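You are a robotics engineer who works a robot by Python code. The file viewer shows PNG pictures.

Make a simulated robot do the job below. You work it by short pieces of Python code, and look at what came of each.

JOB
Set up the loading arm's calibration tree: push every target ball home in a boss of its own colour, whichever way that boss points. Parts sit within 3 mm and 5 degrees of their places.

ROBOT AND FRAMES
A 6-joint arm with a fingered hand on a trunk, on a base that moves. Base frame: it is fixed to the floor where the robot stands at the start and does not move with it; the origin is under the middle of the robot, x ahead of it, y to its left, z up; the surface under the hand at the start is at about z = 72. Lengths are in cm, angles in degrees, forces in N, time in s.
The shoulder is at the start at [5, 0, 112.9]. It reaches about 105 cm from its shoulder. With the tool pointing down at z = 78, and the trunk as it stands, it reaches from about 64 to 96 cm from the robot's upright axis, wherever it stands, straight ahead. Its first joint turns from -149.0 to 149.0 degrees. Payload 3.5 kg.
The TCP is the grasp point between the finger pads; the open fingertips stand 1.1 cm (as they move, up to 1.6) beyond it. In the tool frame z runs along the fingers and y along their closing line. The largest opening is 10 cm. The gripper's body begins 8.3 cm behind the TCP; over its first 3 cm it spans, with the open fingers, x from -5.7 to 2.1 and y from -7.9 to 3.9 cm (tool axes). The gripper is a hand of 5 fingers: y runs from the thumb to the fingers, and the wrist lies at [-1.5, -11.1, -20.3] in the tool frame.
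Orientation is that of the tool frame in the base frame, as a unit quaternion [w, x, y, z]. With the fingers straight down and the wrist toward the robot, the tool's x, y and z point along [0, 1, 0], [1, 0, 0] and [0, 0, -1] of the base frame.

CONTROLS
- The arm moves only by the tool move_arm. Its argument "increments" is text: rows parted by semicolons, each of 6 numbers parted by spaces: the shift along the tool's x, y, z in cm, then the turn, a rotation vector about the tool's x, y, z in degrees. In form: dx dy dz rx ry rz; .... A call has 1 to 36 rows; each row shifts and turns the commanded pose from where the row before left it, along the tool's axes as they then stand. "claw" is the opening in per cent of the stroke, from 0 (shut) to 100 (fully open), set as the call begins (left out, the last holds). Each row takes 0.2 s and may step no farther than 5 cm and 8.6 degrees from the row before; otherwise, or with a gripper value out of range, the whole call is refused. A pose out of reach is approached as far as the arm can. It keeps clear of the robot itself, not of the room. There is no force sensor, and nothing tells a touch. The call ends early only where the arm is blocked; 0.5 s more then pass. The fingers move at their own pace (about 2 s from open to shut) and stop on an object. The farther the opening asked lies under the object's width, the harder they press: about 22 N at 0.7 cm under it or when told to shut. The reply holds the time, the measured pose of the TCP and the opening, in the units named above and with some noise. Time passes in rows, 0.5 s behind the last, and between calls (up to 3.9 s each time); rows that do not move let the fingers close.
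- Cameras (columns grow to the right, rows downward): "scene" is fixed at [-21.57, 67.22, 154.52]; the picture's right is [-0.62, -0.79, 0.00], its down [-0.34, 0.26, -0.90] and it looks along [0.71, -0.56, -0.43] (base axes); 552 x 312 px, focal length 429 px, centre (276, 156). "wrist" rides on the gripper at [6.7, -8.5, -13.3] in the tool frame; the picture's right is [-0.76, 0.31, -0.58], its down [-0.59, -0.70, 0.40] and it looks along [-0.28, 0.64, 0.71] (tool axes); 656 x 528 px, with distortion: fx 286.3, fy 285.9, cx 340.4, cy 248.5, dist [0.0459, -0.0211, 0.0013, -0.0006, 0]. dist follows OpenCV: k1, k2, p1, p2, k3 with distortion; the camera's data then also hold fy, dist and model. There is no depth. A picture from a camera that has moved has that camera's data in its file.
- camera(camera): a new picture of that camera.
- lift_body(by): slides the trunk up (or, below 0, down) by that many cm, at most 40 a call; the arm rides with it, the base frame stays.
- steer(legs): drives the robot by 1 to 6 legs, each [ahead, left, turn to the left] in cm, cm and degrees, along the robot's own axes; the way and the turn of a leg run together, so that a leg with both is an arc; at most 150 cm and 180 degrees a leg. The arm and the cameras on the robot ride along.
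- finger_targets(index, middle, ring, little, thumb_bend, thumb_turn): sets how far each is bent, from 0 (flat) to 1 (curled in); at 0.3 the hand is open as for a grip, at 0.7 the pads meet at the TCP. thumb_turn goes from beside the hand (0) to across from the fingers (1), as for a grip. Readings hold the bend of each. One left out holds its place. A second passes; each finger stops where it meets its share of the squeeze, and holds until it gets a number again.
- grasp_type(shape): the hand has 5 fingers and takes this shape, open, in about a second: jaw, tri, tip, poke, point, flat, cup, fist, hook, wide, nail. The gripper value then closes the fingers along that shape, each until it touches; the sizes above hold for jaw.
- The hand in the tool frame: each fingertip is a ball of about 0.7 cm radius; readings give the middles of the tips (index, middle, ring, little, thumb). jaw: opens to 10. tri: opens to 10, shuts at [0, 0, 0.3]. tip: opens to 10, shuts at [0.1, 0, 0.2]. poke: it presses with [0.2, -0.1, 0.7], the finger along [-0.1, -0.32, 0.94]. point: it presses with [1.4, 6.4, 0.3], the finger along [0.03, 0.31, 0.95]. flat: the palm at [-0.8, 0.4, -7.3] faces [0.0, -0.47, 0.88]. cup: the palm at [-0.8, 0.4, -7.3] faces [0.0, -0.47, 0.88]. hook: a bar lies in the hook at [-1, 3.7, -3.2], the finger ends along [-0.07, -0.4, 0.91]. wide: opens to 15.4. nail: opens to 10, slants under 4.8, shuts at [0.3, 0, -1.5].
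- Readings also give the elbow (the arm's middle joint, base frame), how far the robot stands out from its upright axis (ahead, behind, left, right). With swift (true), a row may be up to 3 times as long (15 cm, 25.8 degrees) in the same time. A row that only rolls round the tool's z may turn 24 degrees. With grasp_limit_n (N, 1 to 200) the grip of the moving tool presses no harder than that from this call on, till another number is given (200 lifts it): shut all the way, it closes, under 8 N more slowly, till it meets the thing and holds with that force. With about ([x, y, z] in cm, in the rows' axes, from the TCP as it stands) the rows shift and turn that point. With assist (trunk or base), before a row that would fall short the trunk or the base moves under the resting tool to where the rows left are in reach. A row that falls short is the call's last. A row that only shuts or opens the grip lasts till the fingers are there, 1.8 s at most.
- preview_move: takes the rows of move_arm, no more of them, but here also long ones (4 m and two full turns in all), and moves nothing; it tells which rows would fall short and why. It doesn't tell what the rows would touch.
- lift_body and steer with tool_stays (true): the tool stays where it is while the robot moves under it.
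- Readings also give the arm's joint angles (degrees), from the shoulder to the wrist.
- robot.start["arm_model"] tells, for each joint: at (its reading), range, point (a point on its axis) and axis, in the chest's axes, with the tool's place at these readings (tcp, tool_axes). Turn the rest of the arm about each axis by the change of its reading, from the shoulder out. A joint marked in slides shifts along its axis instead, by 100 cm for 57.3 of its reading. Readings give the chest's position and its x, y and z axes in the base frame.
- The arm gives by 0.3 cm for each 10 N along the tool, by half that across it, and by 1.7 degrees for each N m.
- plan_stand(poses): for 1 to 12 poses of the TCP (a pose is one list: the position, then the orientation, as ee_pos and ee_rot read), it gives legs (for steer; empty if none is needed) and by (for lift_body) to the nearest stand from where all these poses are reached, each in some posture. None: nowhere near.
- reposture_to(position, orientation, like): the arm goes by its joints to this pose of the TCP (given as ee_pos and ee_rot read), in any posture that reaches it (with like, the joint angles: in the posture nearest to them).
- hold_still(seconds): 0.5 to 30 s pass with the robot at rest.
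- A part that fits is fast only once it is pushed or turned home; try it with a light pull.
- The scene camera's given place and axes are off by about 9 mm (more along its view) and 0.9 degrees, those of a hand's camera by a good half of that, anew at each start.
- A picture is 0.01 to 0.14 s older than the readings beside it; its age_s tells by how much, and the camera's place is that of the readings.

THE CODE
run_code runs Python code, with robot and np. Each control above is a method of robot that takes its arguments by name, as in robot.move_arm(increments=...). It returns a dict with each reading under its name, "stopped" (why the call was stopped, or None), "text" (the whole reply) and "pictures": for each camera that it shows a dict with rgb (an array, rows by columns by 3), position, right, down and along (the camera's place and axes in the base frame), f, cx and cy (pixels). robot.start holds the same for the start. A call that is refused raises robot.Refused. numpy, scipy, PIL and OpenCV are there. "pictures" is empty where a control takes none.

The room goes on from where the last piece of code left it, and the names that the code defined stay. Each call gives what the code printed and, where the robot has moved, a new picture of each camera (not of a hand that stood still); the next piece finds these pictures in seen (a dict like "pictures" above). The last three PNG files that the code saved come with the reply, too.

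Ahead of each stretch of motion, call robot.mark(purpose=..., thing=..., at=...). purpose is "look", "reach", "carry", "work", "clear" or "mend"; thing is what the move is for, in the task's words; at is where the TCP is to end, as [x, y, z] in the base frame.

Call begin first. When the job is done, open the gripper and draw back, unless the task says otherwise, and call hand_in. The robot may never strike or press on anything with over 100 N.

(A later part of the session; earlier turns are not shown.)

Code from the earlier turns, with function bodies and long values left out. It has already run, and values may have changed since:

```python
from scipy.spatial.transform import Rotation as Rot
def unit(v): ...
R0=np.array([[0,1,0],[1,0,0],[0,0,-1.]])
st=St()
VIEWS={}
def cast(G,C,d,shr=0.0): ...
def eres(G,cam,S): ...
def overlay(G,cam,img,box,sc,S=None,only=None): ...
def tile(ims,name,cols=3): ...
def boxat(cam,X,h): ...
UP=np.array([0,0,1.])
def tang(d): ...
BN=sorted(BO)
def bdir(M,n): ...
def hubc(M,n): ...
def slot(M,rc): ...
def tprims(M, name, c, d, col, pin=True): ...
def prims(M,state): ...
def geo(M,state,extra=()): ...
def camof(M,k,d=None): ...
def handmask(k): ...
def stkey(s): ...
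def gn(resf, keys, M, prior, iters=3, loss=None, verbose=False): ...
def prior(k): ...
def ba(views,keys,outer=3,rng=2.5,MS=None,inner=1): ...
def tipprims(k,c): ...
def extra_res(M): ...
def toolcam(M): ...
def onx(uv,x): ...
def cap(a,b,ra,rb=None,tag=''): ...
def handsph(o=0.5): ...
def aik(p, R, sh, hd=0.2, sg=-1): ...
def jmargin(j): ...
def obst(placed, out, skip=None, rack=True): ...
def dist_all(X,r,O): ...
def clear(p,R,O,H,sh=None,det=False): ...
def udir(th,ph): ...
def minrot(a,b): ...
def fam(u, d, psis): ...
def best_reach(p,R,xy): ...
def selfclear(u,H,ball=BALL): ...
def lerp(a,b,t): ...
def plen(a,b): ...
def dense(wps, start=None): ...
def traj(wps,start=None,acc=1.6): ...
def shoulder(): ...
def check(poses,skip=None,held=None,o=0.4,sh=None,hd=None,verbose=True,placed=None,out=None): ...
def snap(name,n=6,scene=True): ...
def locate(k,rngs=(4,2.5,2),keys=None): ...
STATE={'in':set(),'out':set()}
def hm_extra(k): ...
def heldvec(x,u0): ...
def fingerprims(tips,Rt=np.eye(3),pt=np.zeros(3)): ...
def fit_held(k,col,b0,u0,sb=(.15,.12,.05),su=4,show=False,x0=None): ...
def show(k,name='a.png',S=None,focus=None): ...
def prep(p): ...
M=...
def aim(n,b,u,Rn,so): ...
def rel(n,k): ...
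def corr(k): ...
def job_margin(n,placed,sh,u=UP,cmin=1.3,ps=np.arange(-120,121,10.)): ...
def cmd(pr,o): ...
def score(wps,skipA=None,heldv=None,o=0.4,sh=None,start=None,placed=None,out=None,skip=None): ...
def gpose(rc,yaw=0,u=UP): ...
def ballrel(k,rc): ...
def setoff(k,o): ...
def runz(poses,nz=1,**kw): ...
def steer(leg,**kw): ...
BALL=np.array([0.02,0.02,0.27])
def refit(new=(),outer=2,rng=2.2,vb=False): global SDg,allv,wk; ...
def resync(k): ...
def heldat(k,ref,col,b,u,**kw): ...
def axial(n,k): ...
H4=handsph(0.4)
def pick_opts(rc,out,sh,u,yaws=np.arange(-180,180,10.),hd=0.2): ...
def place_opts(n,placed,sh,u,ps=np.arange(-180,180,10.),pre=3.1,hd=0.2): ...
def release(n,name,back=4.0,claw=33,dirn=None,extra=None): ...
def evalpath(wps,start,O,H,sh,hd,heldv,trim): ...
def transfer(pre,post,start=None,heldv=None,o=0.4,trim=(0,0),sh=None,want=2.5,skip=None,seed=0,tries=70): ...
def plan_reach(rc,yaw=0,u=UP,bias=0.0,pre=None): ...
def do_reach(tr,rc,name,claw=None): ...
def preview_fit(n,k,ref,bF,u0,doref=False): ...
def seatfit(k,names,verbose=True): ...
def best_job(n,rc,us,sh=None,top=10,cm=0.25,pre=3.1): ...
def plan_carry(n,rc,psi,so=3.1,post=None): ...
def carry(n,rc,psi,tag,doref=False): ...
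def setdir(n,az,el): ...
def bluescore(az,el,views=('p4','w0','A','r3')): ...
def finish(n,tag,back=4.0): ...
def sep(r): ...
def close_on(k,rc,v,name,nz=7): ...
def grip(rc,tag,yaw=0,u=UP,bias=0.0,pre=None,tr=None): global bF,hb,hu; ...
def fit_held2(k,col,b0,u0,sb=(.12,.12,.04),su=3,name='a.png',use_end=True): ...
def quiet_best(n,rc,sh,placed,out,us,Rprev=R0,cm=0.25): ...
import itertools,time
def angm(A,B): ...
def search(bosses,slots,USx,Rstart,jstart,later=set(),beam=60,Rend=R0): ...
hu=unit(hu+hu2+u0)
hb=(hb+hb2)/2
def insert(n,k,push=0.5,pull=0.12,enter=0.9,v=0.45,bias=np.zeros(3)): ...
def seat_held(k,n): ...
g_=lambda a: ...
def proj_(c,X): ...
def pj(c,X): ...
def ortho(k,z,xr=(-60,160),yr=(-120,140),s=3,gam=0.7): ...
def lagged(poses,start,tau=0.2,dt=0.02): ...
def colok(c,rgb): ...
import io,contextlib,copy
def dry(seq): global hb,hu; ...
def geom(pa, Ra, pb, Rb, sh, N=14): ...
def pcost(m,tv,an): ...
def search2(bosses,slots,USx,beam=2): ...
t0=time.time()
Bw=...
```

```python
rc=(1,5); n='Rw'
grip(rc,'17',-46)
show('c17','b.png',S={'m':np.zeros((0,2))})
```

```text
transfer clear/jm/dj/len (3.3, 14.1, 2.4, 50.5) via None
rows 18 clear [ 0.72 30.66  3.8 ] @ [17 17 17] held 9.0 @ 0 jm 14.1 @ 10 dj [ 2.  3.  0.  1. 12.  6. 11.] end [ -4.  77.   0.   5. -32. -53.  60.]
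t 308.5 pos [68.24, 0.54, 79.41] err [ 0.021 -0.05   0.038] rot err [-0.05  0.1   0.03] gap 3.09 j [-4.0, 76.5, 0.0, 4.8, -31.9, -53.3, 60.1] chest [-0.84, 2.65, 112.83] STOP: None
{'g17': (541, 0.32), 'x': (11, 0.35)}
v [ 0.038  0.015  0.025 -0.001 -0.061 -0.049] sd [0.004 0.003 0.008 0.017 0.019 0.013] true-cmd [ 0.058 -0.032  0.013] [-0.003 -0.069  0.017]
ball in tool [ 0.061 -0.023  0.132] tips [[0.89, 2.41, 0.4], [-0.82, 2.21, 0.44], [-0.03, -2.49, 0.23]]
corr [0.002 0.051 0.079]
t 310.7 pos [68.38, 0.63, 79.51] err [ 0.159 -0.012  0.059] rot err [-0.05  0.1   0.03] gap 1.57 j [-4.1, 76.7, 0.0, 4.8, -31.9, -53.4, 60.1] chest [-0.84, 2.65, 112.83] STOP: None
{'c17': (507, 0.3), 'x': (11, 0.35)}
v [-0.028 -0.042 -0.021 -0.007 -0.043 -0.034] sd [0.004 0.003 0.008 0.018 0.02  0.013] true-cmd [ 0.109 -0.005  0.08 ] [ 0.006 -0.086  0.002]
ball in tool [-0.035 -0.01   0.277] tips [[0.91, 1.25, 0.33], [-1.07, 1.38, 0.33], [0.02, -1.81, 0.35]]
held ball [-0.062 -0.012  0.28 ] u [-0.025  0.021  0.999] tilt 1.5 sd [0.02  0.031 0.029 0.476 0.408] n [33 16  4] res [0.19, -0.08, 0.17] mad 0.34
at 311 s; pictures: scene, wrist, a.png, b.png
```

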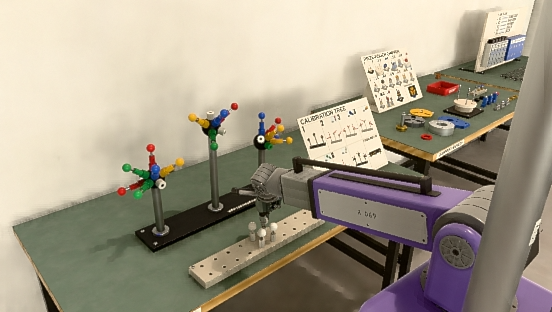

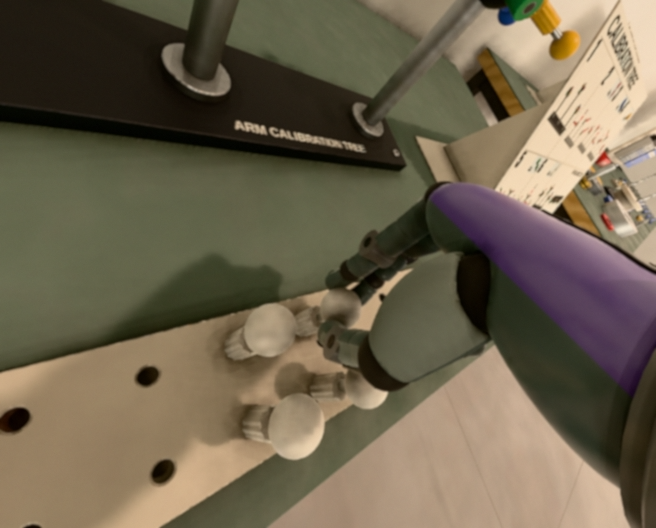

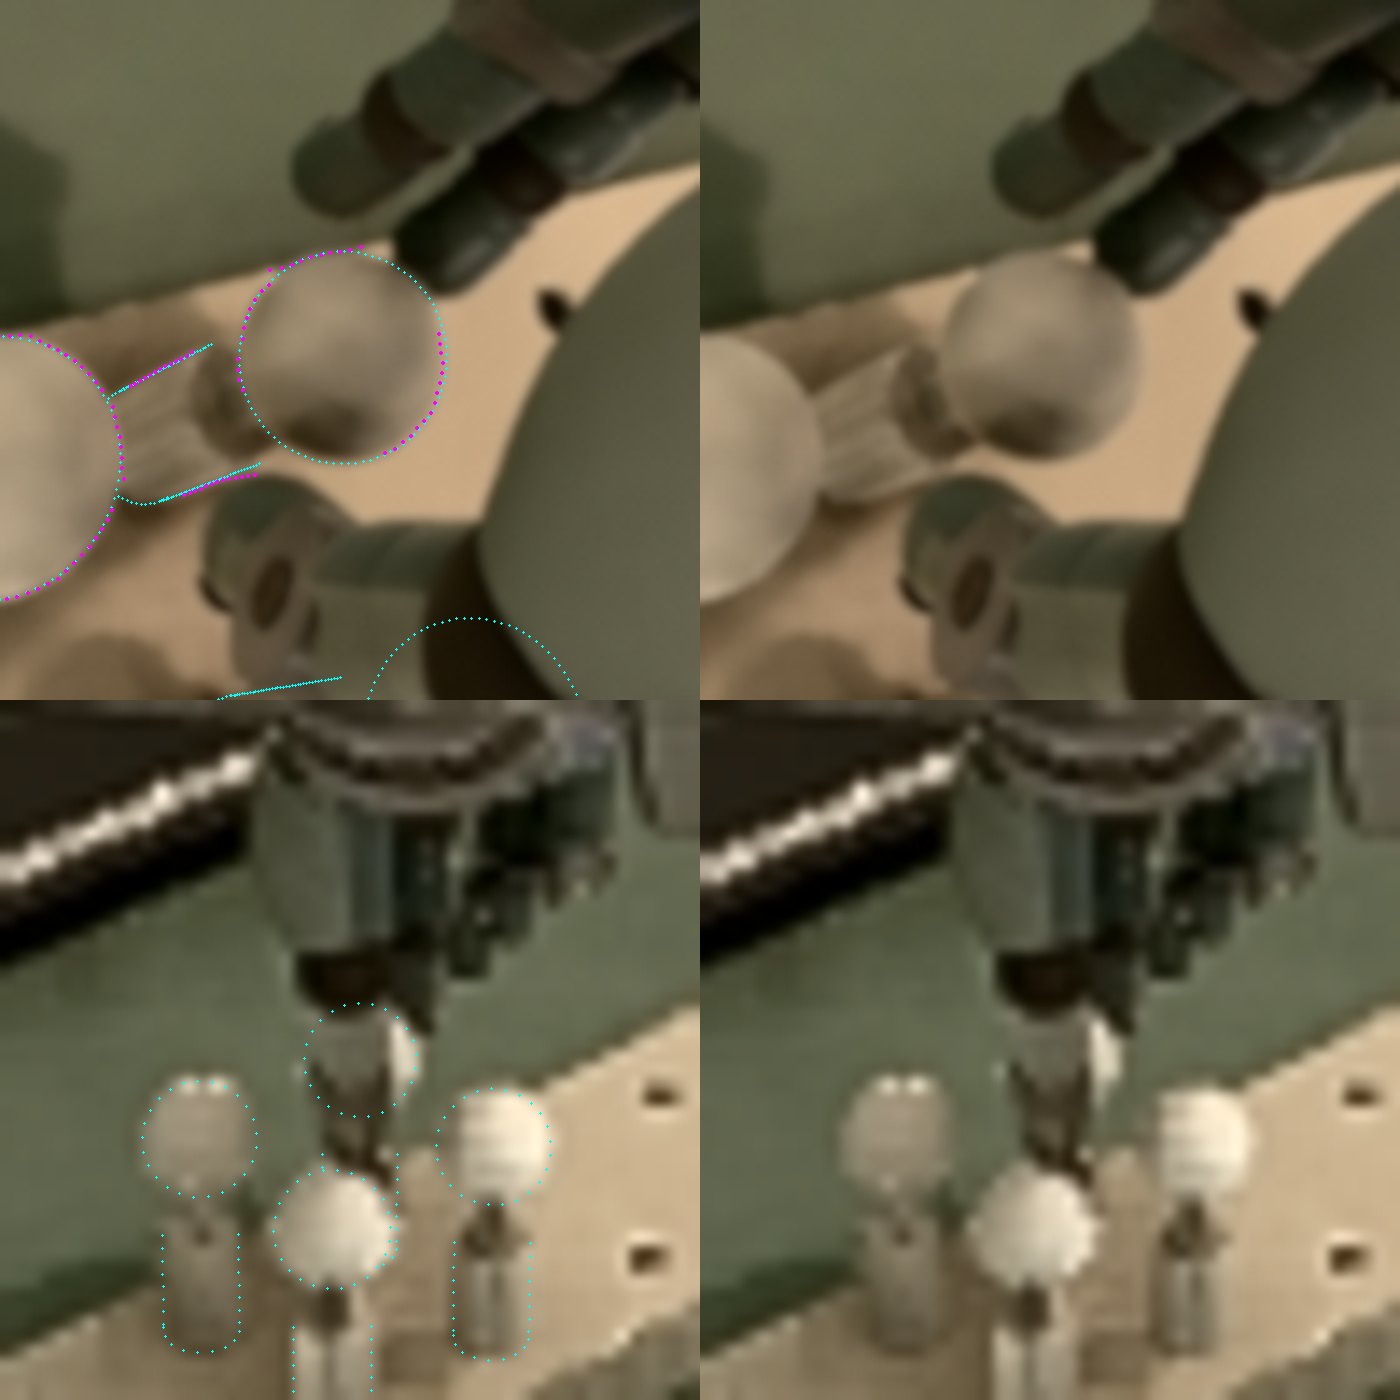

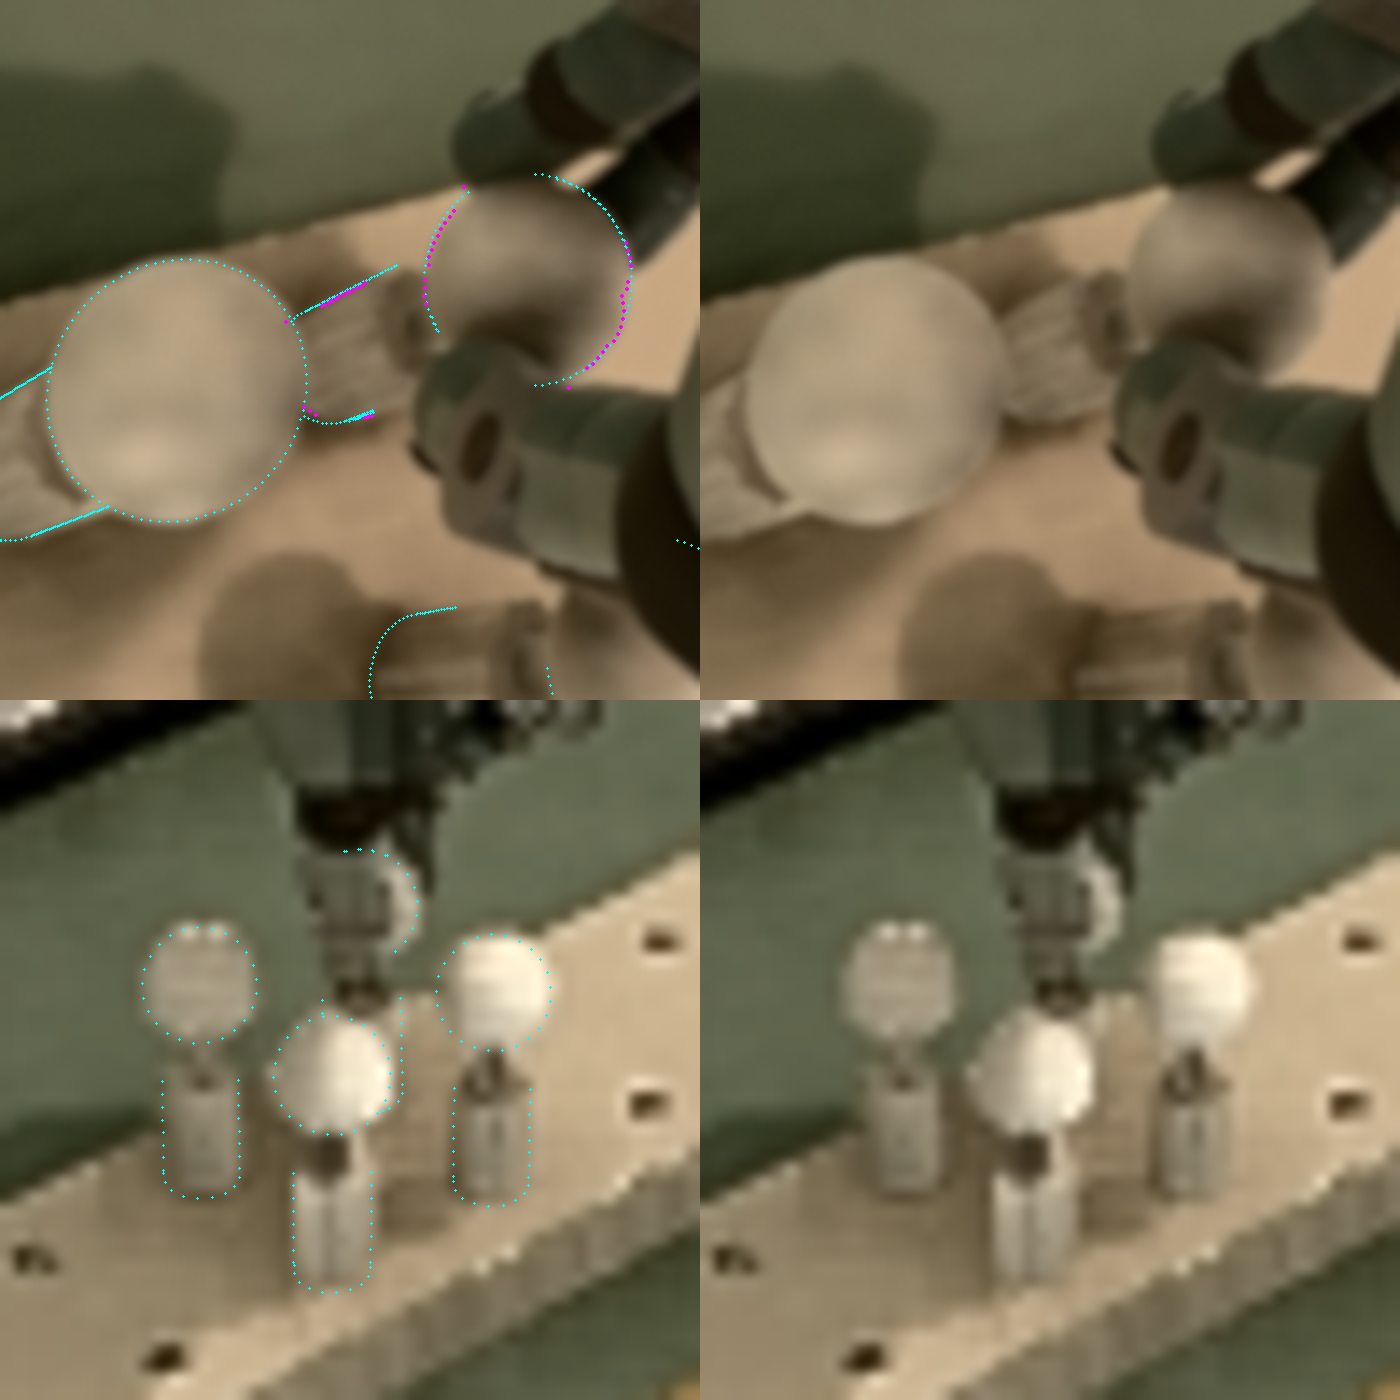

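```python
BALL[:]=[0.05,0.01,0.2]
hb=np.array([-0.05,-0.01,0.28]);hu=unit(hu+2*camof(M,'c17')['tR'].T@(-UP))
carry(n,rc,30,'17')
b1,u1,_=VIEWS['p17']['held']
b2,u2=fit_held2('p17','w',b1,u1,su=1.5,name='b.png');rel(n,'p17')
```

```text
transfer clear/jm/dj/len (5.6, 22.1, 2.9, 43.4) via None
rows 14 clear [ 1.41 21.36  4.84] @ [ 0 13  0] held 0.86 @ 13 jm 22.1 @ 5 dj [ 1.  3.  0.  1. 12.  4.  9.] end [   0.   82.    0.    7. -103.  -35.   97.]
t 314.0 pos [84.16, -9.36, 100.7] err [ 0.01  -0.075  0.088] rot err [ 0.22 -0.07  0.04] gap 1.51 j [0.1, 81.9, 0.0, 7.4, -102.4, -34.8, 96.9] chest [-0.82, 2.64, 112.83] STOP: None
[[0.99, 1.31, 0.3], [-0.85, 1.4, 0.34], [-2.27, -1.86, -5.52], [-3.2, -1.7, -6.3], [0.02, -1.81, 0.35]]
{'p17': (591, 0.29), 'x': (11, 0.35)}
v [ 0.069  0.07  -0.014 -0.076  0.081 -0.181] sd [0.002 0.005 0.003 0.017 0.016 0.024] true-cmd [ 0.079 -0.028  0.142] [-0.001  0.188  0.077]
held ball [-0.062 -0.025  0.264] u [-0.014  0.049  0.999] tilt 1.7 sd [0.02  0.032 0.037 0.295 0.314] n [35 21 14] res [-0.11, -0.55, 0.06] mad 0.33
{'p17': (590, 0.29), 'x': (11, 0.35)}
v [ 0.069  0.069 -0.014 -0.077  0.082 -0.181] sd [0.002 0.005 0.003 0.017 0.016 0.024] true-cmd [ 0.078 -0.028  0.141] [-0.002  0.188  0.078]
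tip axial/lateral(tool) (np.float64(1.76), array([-0.09,  0.22, -0.  ]))  ball (np.float64(8.26), array([-0.06, -0.03, -0.  ])) angle 2.2
held2 ball [-0.057 -0.038  0.248] u [-0.014  0.05   0.999] tilt 0.1 sd [0.02  0.03  0.035 0.388 0.332] off [ 0.041 -0.006] e [-0.004] n 71 [5]
tip axial/lateral(tool) (np.float64(1.78), array([-0.08,  0.22, -0.  ]))  ball (np.float64(8.27), array([-0.06, -0.04, -0.  ])) angle 2.3
at 314 s; pictures: scene, wrist, a.png, b.png
```

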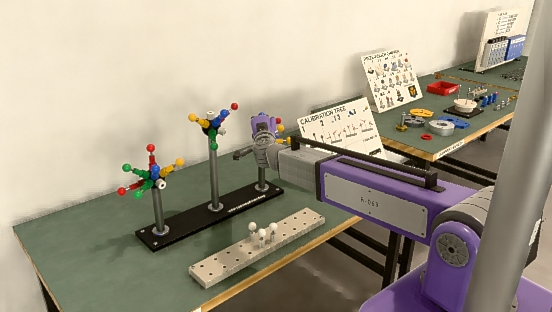

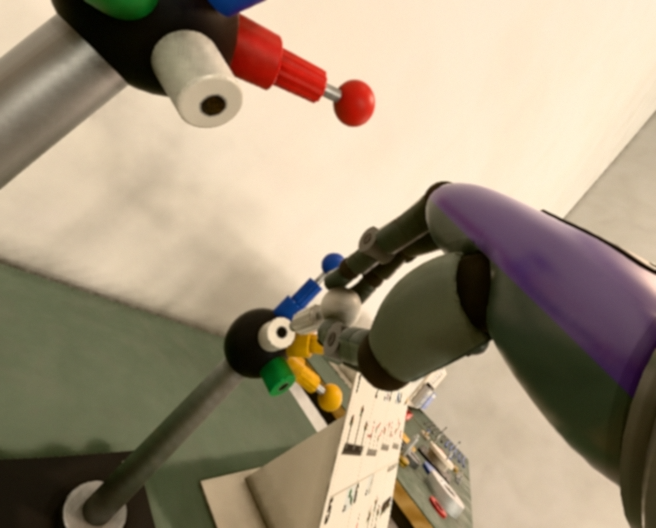

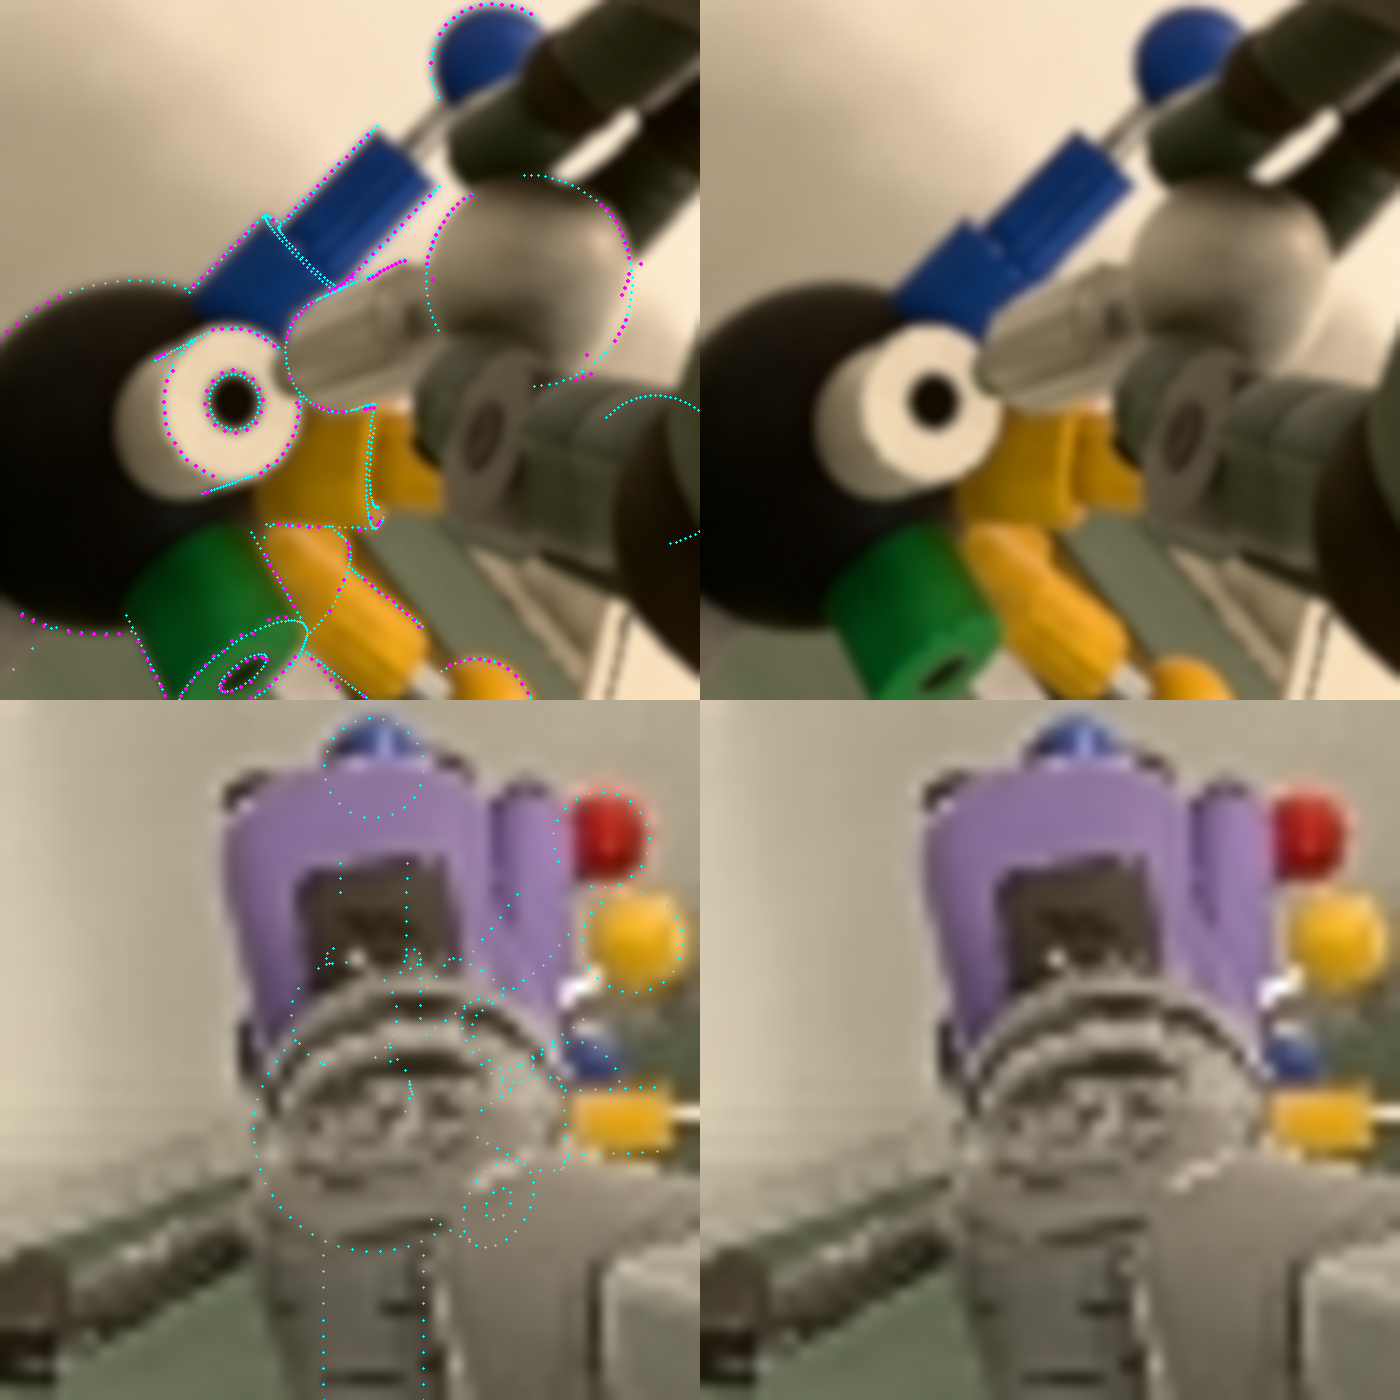

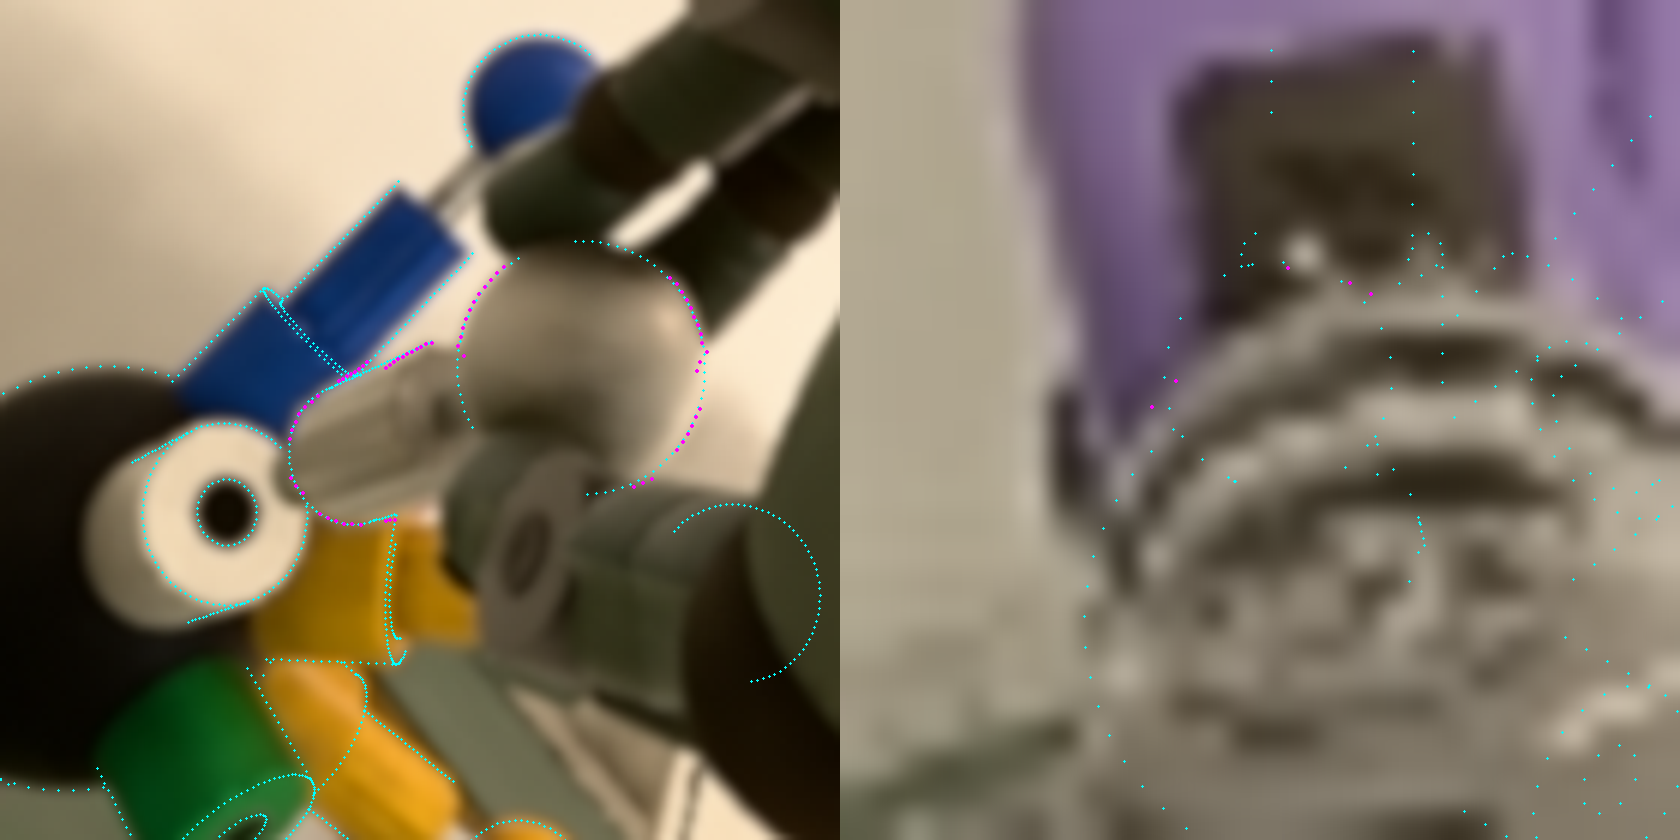

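```python
VIEWS['p17']['held']=(b1,u1,'w')
ok=insert(n,'p17',push=0.5,pull=0.12,v=0.4);print(ok)
if 'hp17' in VIEWS: seat_held('hp17',n)
```

```text
t 315.7 pos [85.71, -10.56, 99.4] err [ 0.069 -0.095  0.123] rot err [-0.34 -0.02 -0.11] gap 1.51 j [1.3, 81.5, 0.0, 8.4, -100.1, -33.3, 95.3] chest [-0.82, 2.63, 112.83] STOP: None
{'ip17': (498, 0.28), 'x': (11, 0.35)}
v [ 0.032  0.053  0.01   0.115  0.051 -0.164] sd [0.002 0.004 0.002 0.015 0.016 0.025] true-cmd [ 0.123 -0.087  0.154] [-0.275 -0.058  0.22 ]
held ball [ 0.072 -0.151  0.065] u [-0.01   0.045  0.999] tilt 0.3 sd [0.038 0.053 0.07  0.528 0.375] n [36 25  8] res [-0.25, -0.06, 0.12] mad 0.26
tip axial/lateral(tool) (np.float64(-0.41), array([ 0.13, -0.05,  0.  ]))  ball (np.float64(6.09), array([ 0.11, -0.07,  0.  ])) angle 0.3
give -0.03 standoff 1.03 lat 0.13
t 317.6 pos [86.31, -10.9, 98.89] err [0.104 0.045 0.146] rot err [-0.48  0.01 -0.08] gap 1.43 j [1.7, 81.1, 0.0, 8.8, -101.0, -33.0, 96.2] chest [-0.82, 2.65, 112.82] STOP: None
{'hp17': (426, 0.32), 'x': (11, 0.35)}
v [-0.095  0.025  0.021  0.201 -0.01  -0.185] sd [0.002 0.004 0.003 0.016 0.017 0.027] true-cmd [ 0.079 -0.05   0.165] [-0.313 -0.101  0.204]
held ball [ 0.061 -0.09   0.167] u [-0.017  0.047  0.999] tilt 0.2 sd [0.036 0.052 0.066 0.432 0.344] n [36 16  3] res [-0.1, 0.06, 0.37] mad 0.29
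SEAT standoff 0.07 lat 0.11 tips [[0.99, 1.31, 0.3], [-0.87, 1.37, 0.3], [-2.27, -1.86, -5.52], [-3.2, -1.7, -6.3], [0.22, -1.83, 0.27]]
True
seat Rw axial -0.04 lateral 0.06 sd 0.11 n 18
at 318 s; pictures: scene, wrist, a.png
```

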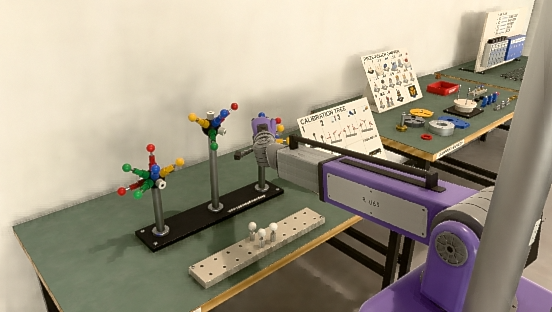

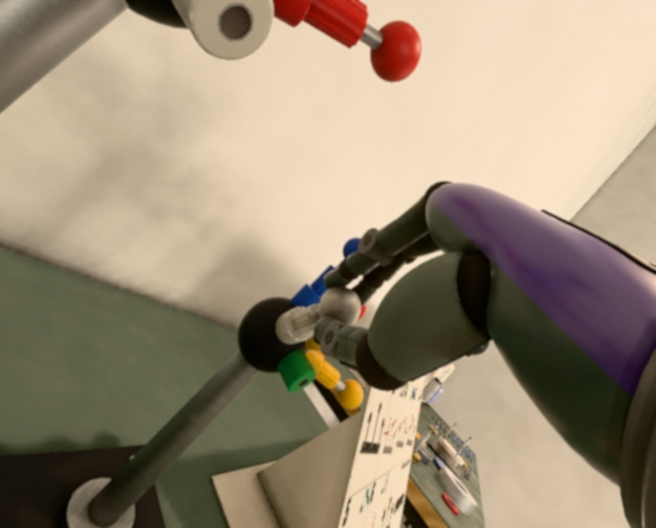

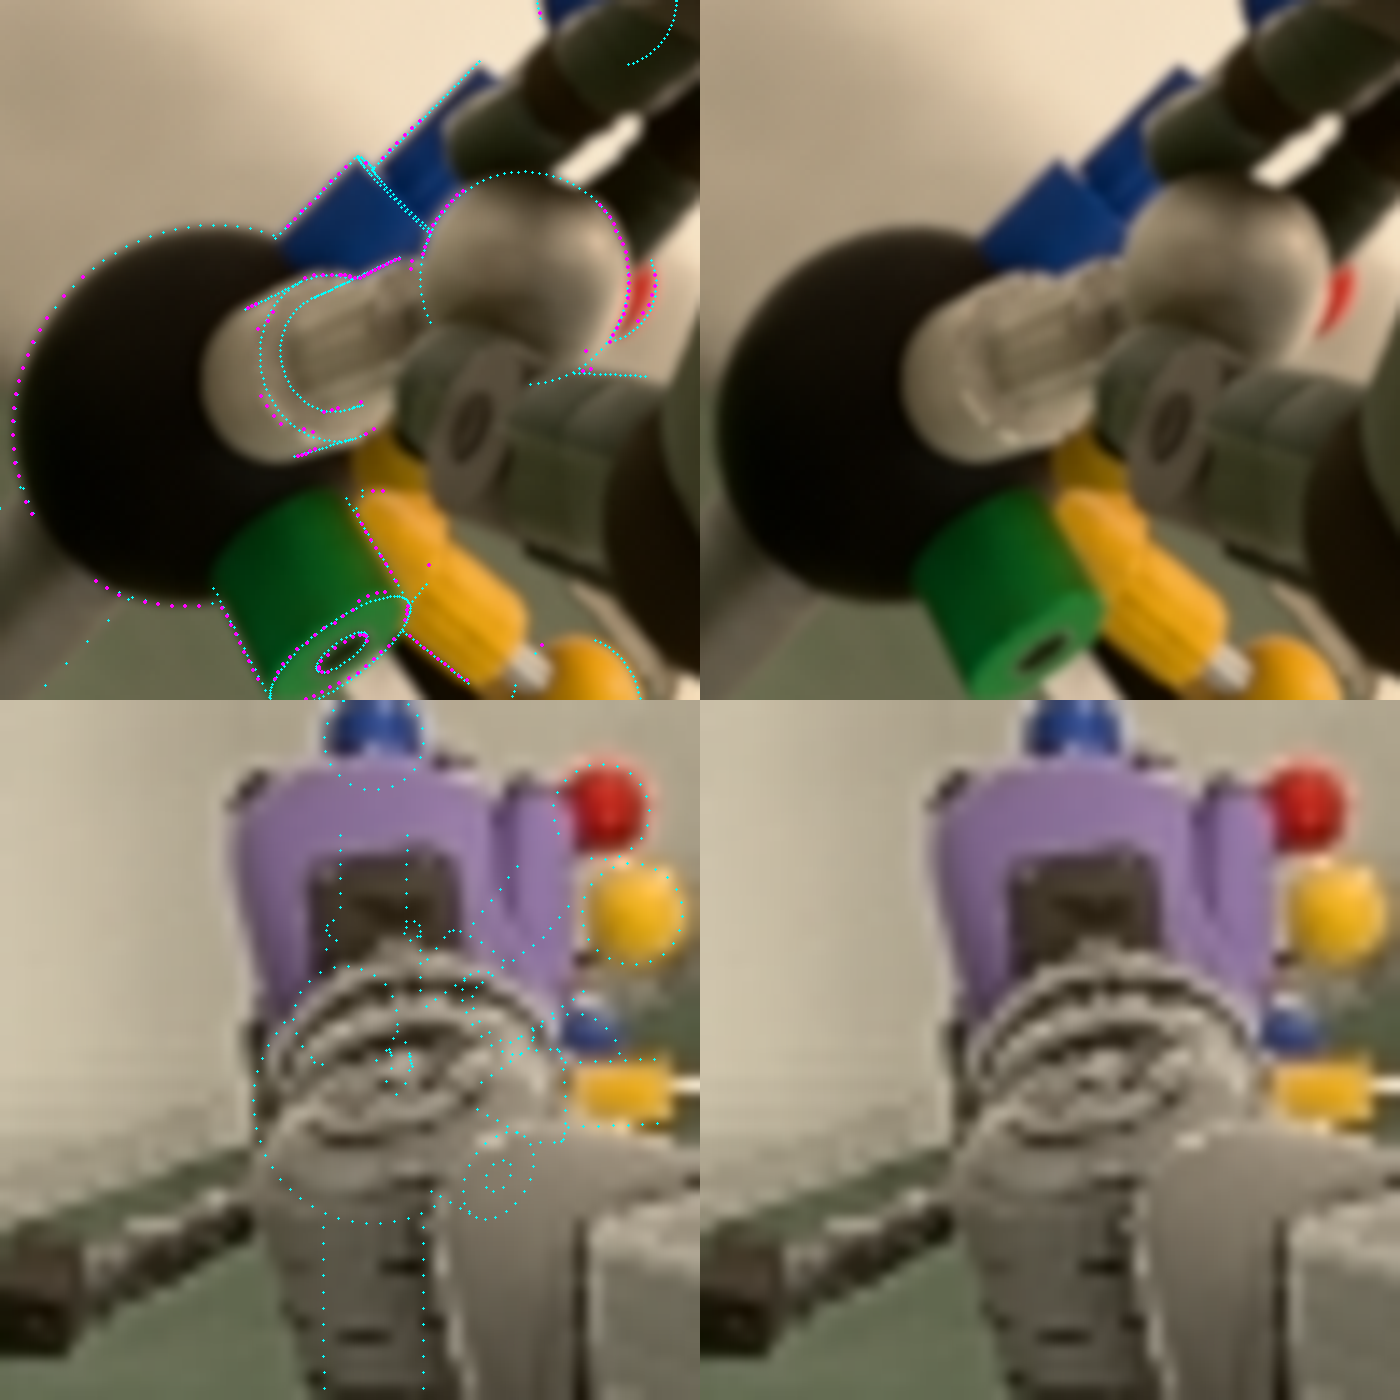

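```python
release(n,'r17');seatfit('r17_s',[n])
dry([((1,4),'Mw0',(13,-70),-45,22),((0,4),'Lw',(14,45),-35,0),((0,5),'Mw1',(0,0),-80,120)])
dry([((1,4),'Mw0',(13,-70),-45,22),((0,5),'Lw',(14,45),-35,0),((0,4),'Mw1',(0,0),-80,120)])
dry([((1,4),'Mw0',(13,-70),-45,22),((0,4),'Mw1',(0,0),30,-60),((0,5),'Lw',(18,30),-35,0)])
dry([((1,4),'Mw0',(13,-70),-45,22),((0,5),'Mw1',(0,0),-50,120),((0,4),'Lw',(18,30),-35,0)])
```

```text
rows 3 clear [ 4.35 19.69 21.83] @ [0 0 0] held 9.0 @ 0 jm 23.4 @ 0 dj [1. 1. 0. 1. 1. 1. 2.] end [ -0.  83.   0.   7. -97. -35.  92.]
t 319.7 pos [83.73, -8.86, 101.35] err [ 0.    -0.018  0.272] rot err [-0.34 -0.02 -0.11] gap 3.58 j [-0.2, 83.0, 0.0, 7.2, -97.5, -34.6, 92.4] chest [-0.82, 2.64, 112.83] STOP: None
[[1.02, 2.22, 0.44], [-0.97, 2.37, 0.27], [-2.44, -1.69, -4.06], [-3.31, -1.56, -4.87], [-0.01, -2.45, 0.23]]
{'r17': (675, 0.34), 'x': (11, 0.35)}
v [ 0.012 -0.038  0.107  0.107  0.012 -0.121] sd [0.002 0.005 0.003 0.016 0.015 0.023] true-cmd [ 0.049 -0.052  0.175] [-0.276 -0.076  0.164]
seat Rw axial -0.00 lateral 0.06 sd 0.10 n 65
(1, 4) Mw0 (13, -70) -45 22 | reach 11 [ 1.1 20.5] dj 9.0 | carry 17 [ 1.2  0.7 14. ] dj 9.0 end [ -6. 107.   0.  16. -27. -65.  29.]
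(0, 4) Lw (14, 45) -35 0 | reach 16 [ 0.9 18.2] dj 5.0 | carry 19 [1.1 0.9 1.9] dj 15.0 end [ -26.   62.    0.    9. -144.  -67.  158.]
(0, 5) Mw1 (0, 0) -80 120 | reach 17 [ 2.3 15.2] dj 10.0 | carry 20 [ 4.9  0.9 14.8] dj 10.0 end [ 13.  82.   0.   5.  68. -31.  79.]

(1, 4) Mw0 (13, -70) -45 22 | reach 11 [ 1.1 20.5] dj 9.0 | carry 17 [ 1.2  0.7 14. ] dj 9.0 end [ -6. 107.   0.  16. -27. -65.  29.]
(0, 5) Lw (14, 45) -35 0 | reach 16 [ 1.6 13.6] dj 7.0 | carry 19 [2.  0.9 5.1] dj 18.0 end [ -26.   62.    0.    9. -144.  -67.  158.]
(0, 4) Mw1 (0, 0) -80 120 | reach 17 [ 2.3 15.3] dj 10.0 | carry 20 [ 4.9  0.9 13.6] dj 11.0 end [ 13.  82.   0.   5.  68. -31.  79.]

(1, 4) Mw0 (13, -70) -45 22 | reach 11 [ 1.1 20.5] dj 9.0 | carry 17 [ 1.2  0.7 14. ] dj 9.0 end [ -6. 107.   0.  16. -27. -65.  29.]
(0, 4) Mw1 (0, 0) 30 -60 | reach 16 [ 2.  12.7] dj 11.0 | carry 20 [2.1 0.9 6. ] dj 12.0 end [  17.   69.    0.   14.  139.  -94. -154.]
(0, 5) Lw (18, 30) -35 0 | reach 24 [ 2.3 12.4] dj 18.0 | carry 18 [4.5 0.9 3.8] dj 15.0 end [ -28.   64.    0.    9. -134.  -70.  155.]

(1, 4) Mw0 (13, -70) -45 22 | reach 11 [ 1.1 20.5] dj 9.0 | carry 17 [ 1.2  0.7 14. ] dj 9.0 end [ -6. 107.   0.  16. -27. -65.  29.]
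(0, 5) Mw1 (0, 0) -50 120 | reach 16 [ 0.9 11.9] dj 7.0 | carry 22 [ 1.3  0.9 10.9] dj 7.0 end [ 13.  82.   0.   5.  68. -31.  79.]
(0, 4) Lw (18, 30) -35 0 | reach 22 [ 2.7 23.1] dj 6.0 | carry 18 [4.5 0.9 5.9] dj 14.0 end [ -28.   64.    0.    9. -134.  -70.  155.]
at 320 s; pictures: scene, wrist, a.png
```

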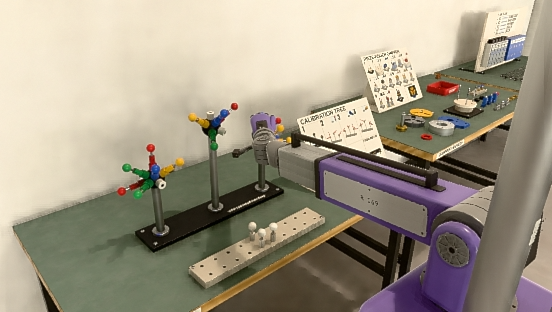

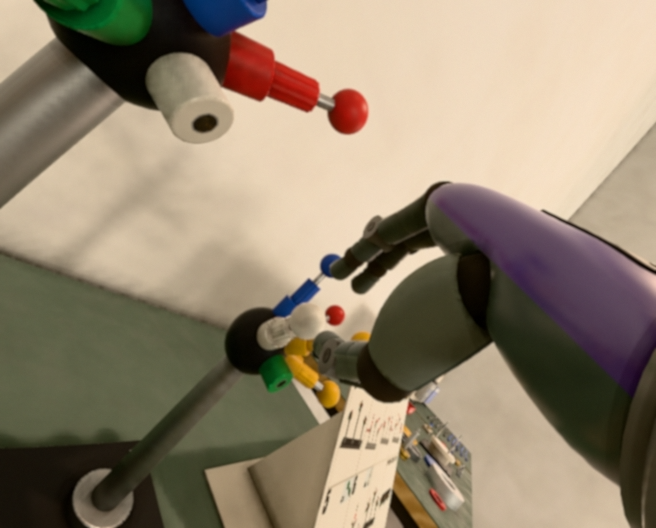

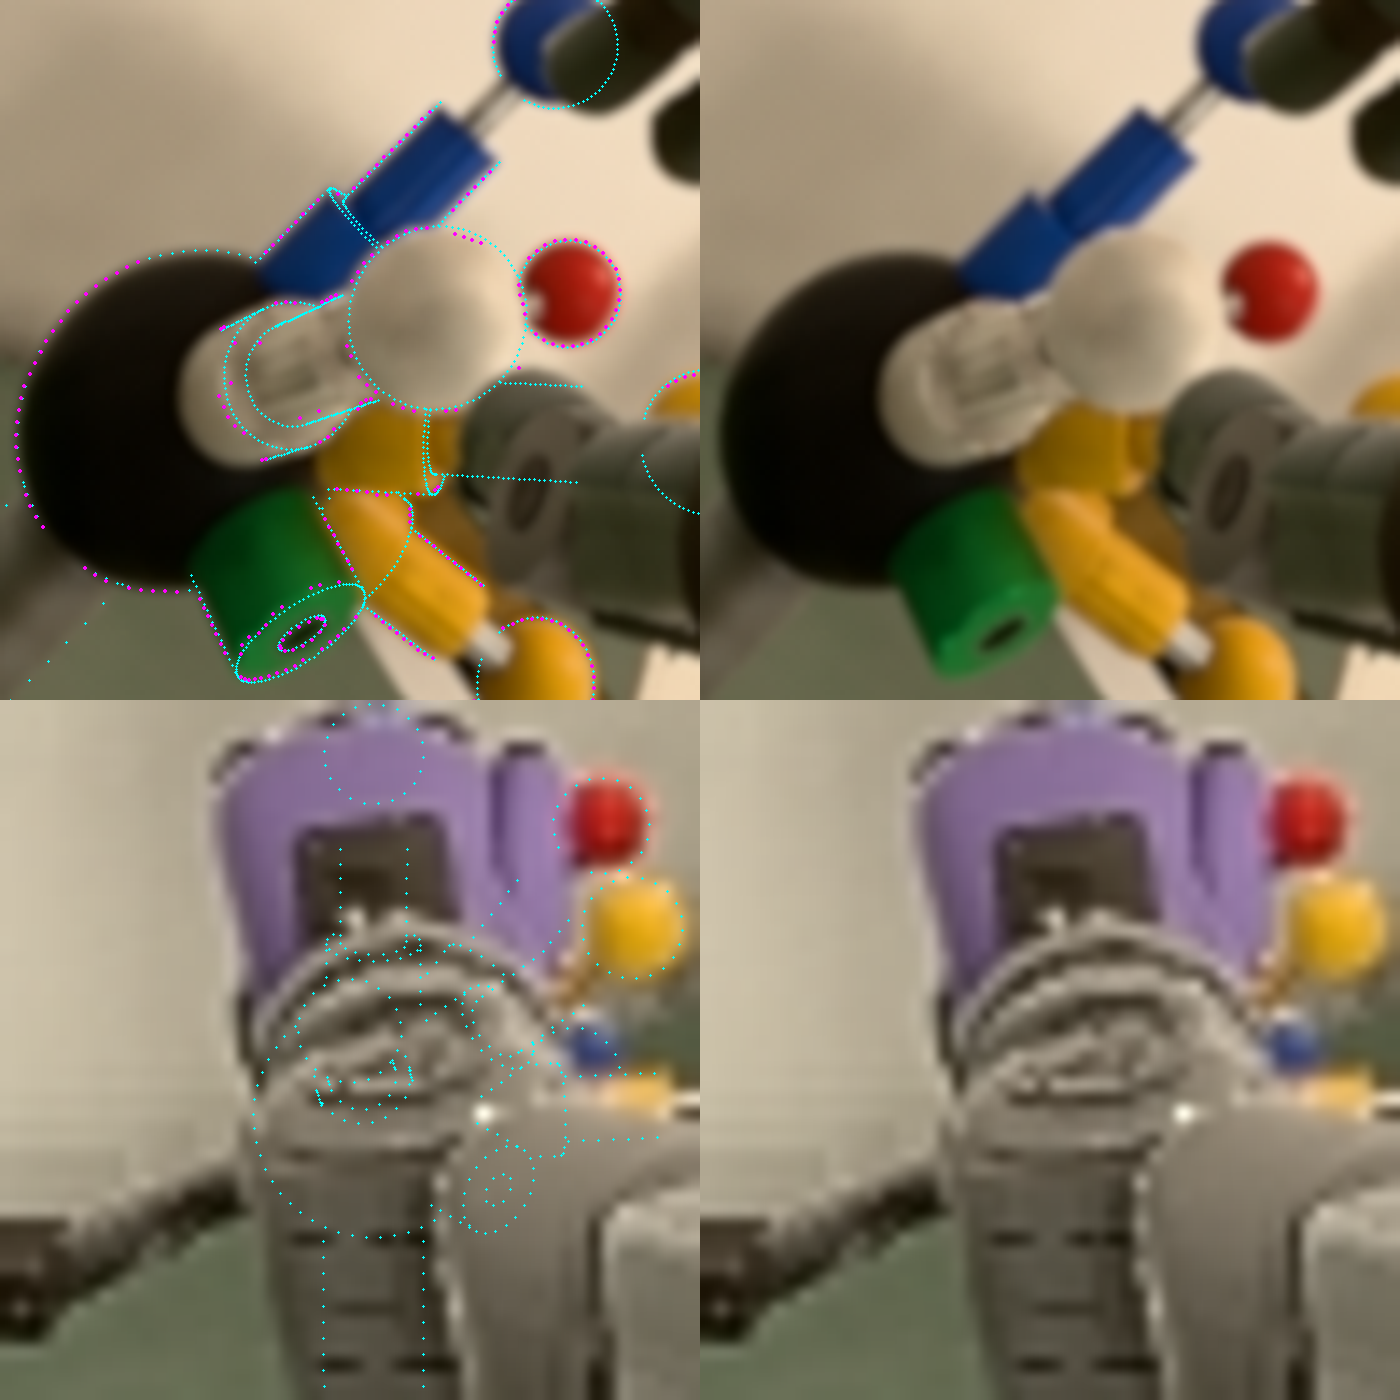

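```python
rc=(1,4); n='Mw0'; U=udir(13,-70)
grip(rc,'18',-45,U)
u0=camof(M,'c18')['tR'].T@(-UP);print(u0)
show('c18','b.png',S={'m':np.zeros((0,2))})
```

```text
transfer clear/jm/dj/len (3.3, 20.3, 2.2, 39.1) via None
rows 11 clear [ 1.05 22.56  3.37] @ [10  0 10] held 9.0 @ 0 jm 20.5 @ 7 dj [2. 3. 0. 1. 9. 5. 6.] end [-13.  74.   0.   5. -52. -56.  76.]
t 322.4 pos [68.03, 5.22, 79.59] err [ 0.196 -0.021  0.155] rot err [-0.37  0.39 -0.07] gap 3.58 j [-13.2, 73.6, 0.0, 4.5, -51.9, -55.2, 76.6] chest [-0.85, 2.67, 112.83] STOP: None
{'g18': (452, 0.26), 'x': (11, 0.35)}
v [-0.006 -0.054  0.011  0.061 -0.204 -0.021] sd [0.009 0.008 0.017 0.03  0.024 0.02 ] true-cmd [0.153 0.006 0.133] [-0.071 -0.336  0.149]
ball in tool [-0.033 -0.064  0.314] tips [[1.02, 2.22, 0.44], [-0.97, 2.37, 0.27], [-0.01, -2.45, 0.23]]
corr [-0.096 -0.038 -0.12 ]
t 324.4 pos [67.76, 5.12, 79.45] err [ 0.022 -0.083  0.135] rot err [-0.37  0.39 -0.07] gap 1.68 j [-13.2, 73.4, 0.0, 4.5, -51.9, -55.1, 76.7] chest [-0.85, 2.67, 112.83] STOP: None
{'c18': (410, 0.28), 'x': (11, 0.35)}
v [ 0.05   0.023 -0.031  0.067 -0.199 -0.049] sd [0.012 0.009 0.019 0.034 0.026 0.024] true-cmd [ 0.068 -0.054  0.167] [-0.067 -0.328  0.177]
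ball in tool [0.154 0.028 0.231] tips [[0.89, 1.64, 0.33], [-0.98, 1.41, 0.35], [0.15, -1.51, 0.16]]
held ball [0.164 0.154 0.222] u [ 0.064 -0.226  0.972] tilt 0.9 sd [0.016 0.029 0.028 1.055 0.774] n [36 11  1] res [-0.08, 0.01, -0.13] mad 0.19
[ 0.075 -0.215  0.974]
at 324 s; pictures: scene, wrist, a.png, b.png
```

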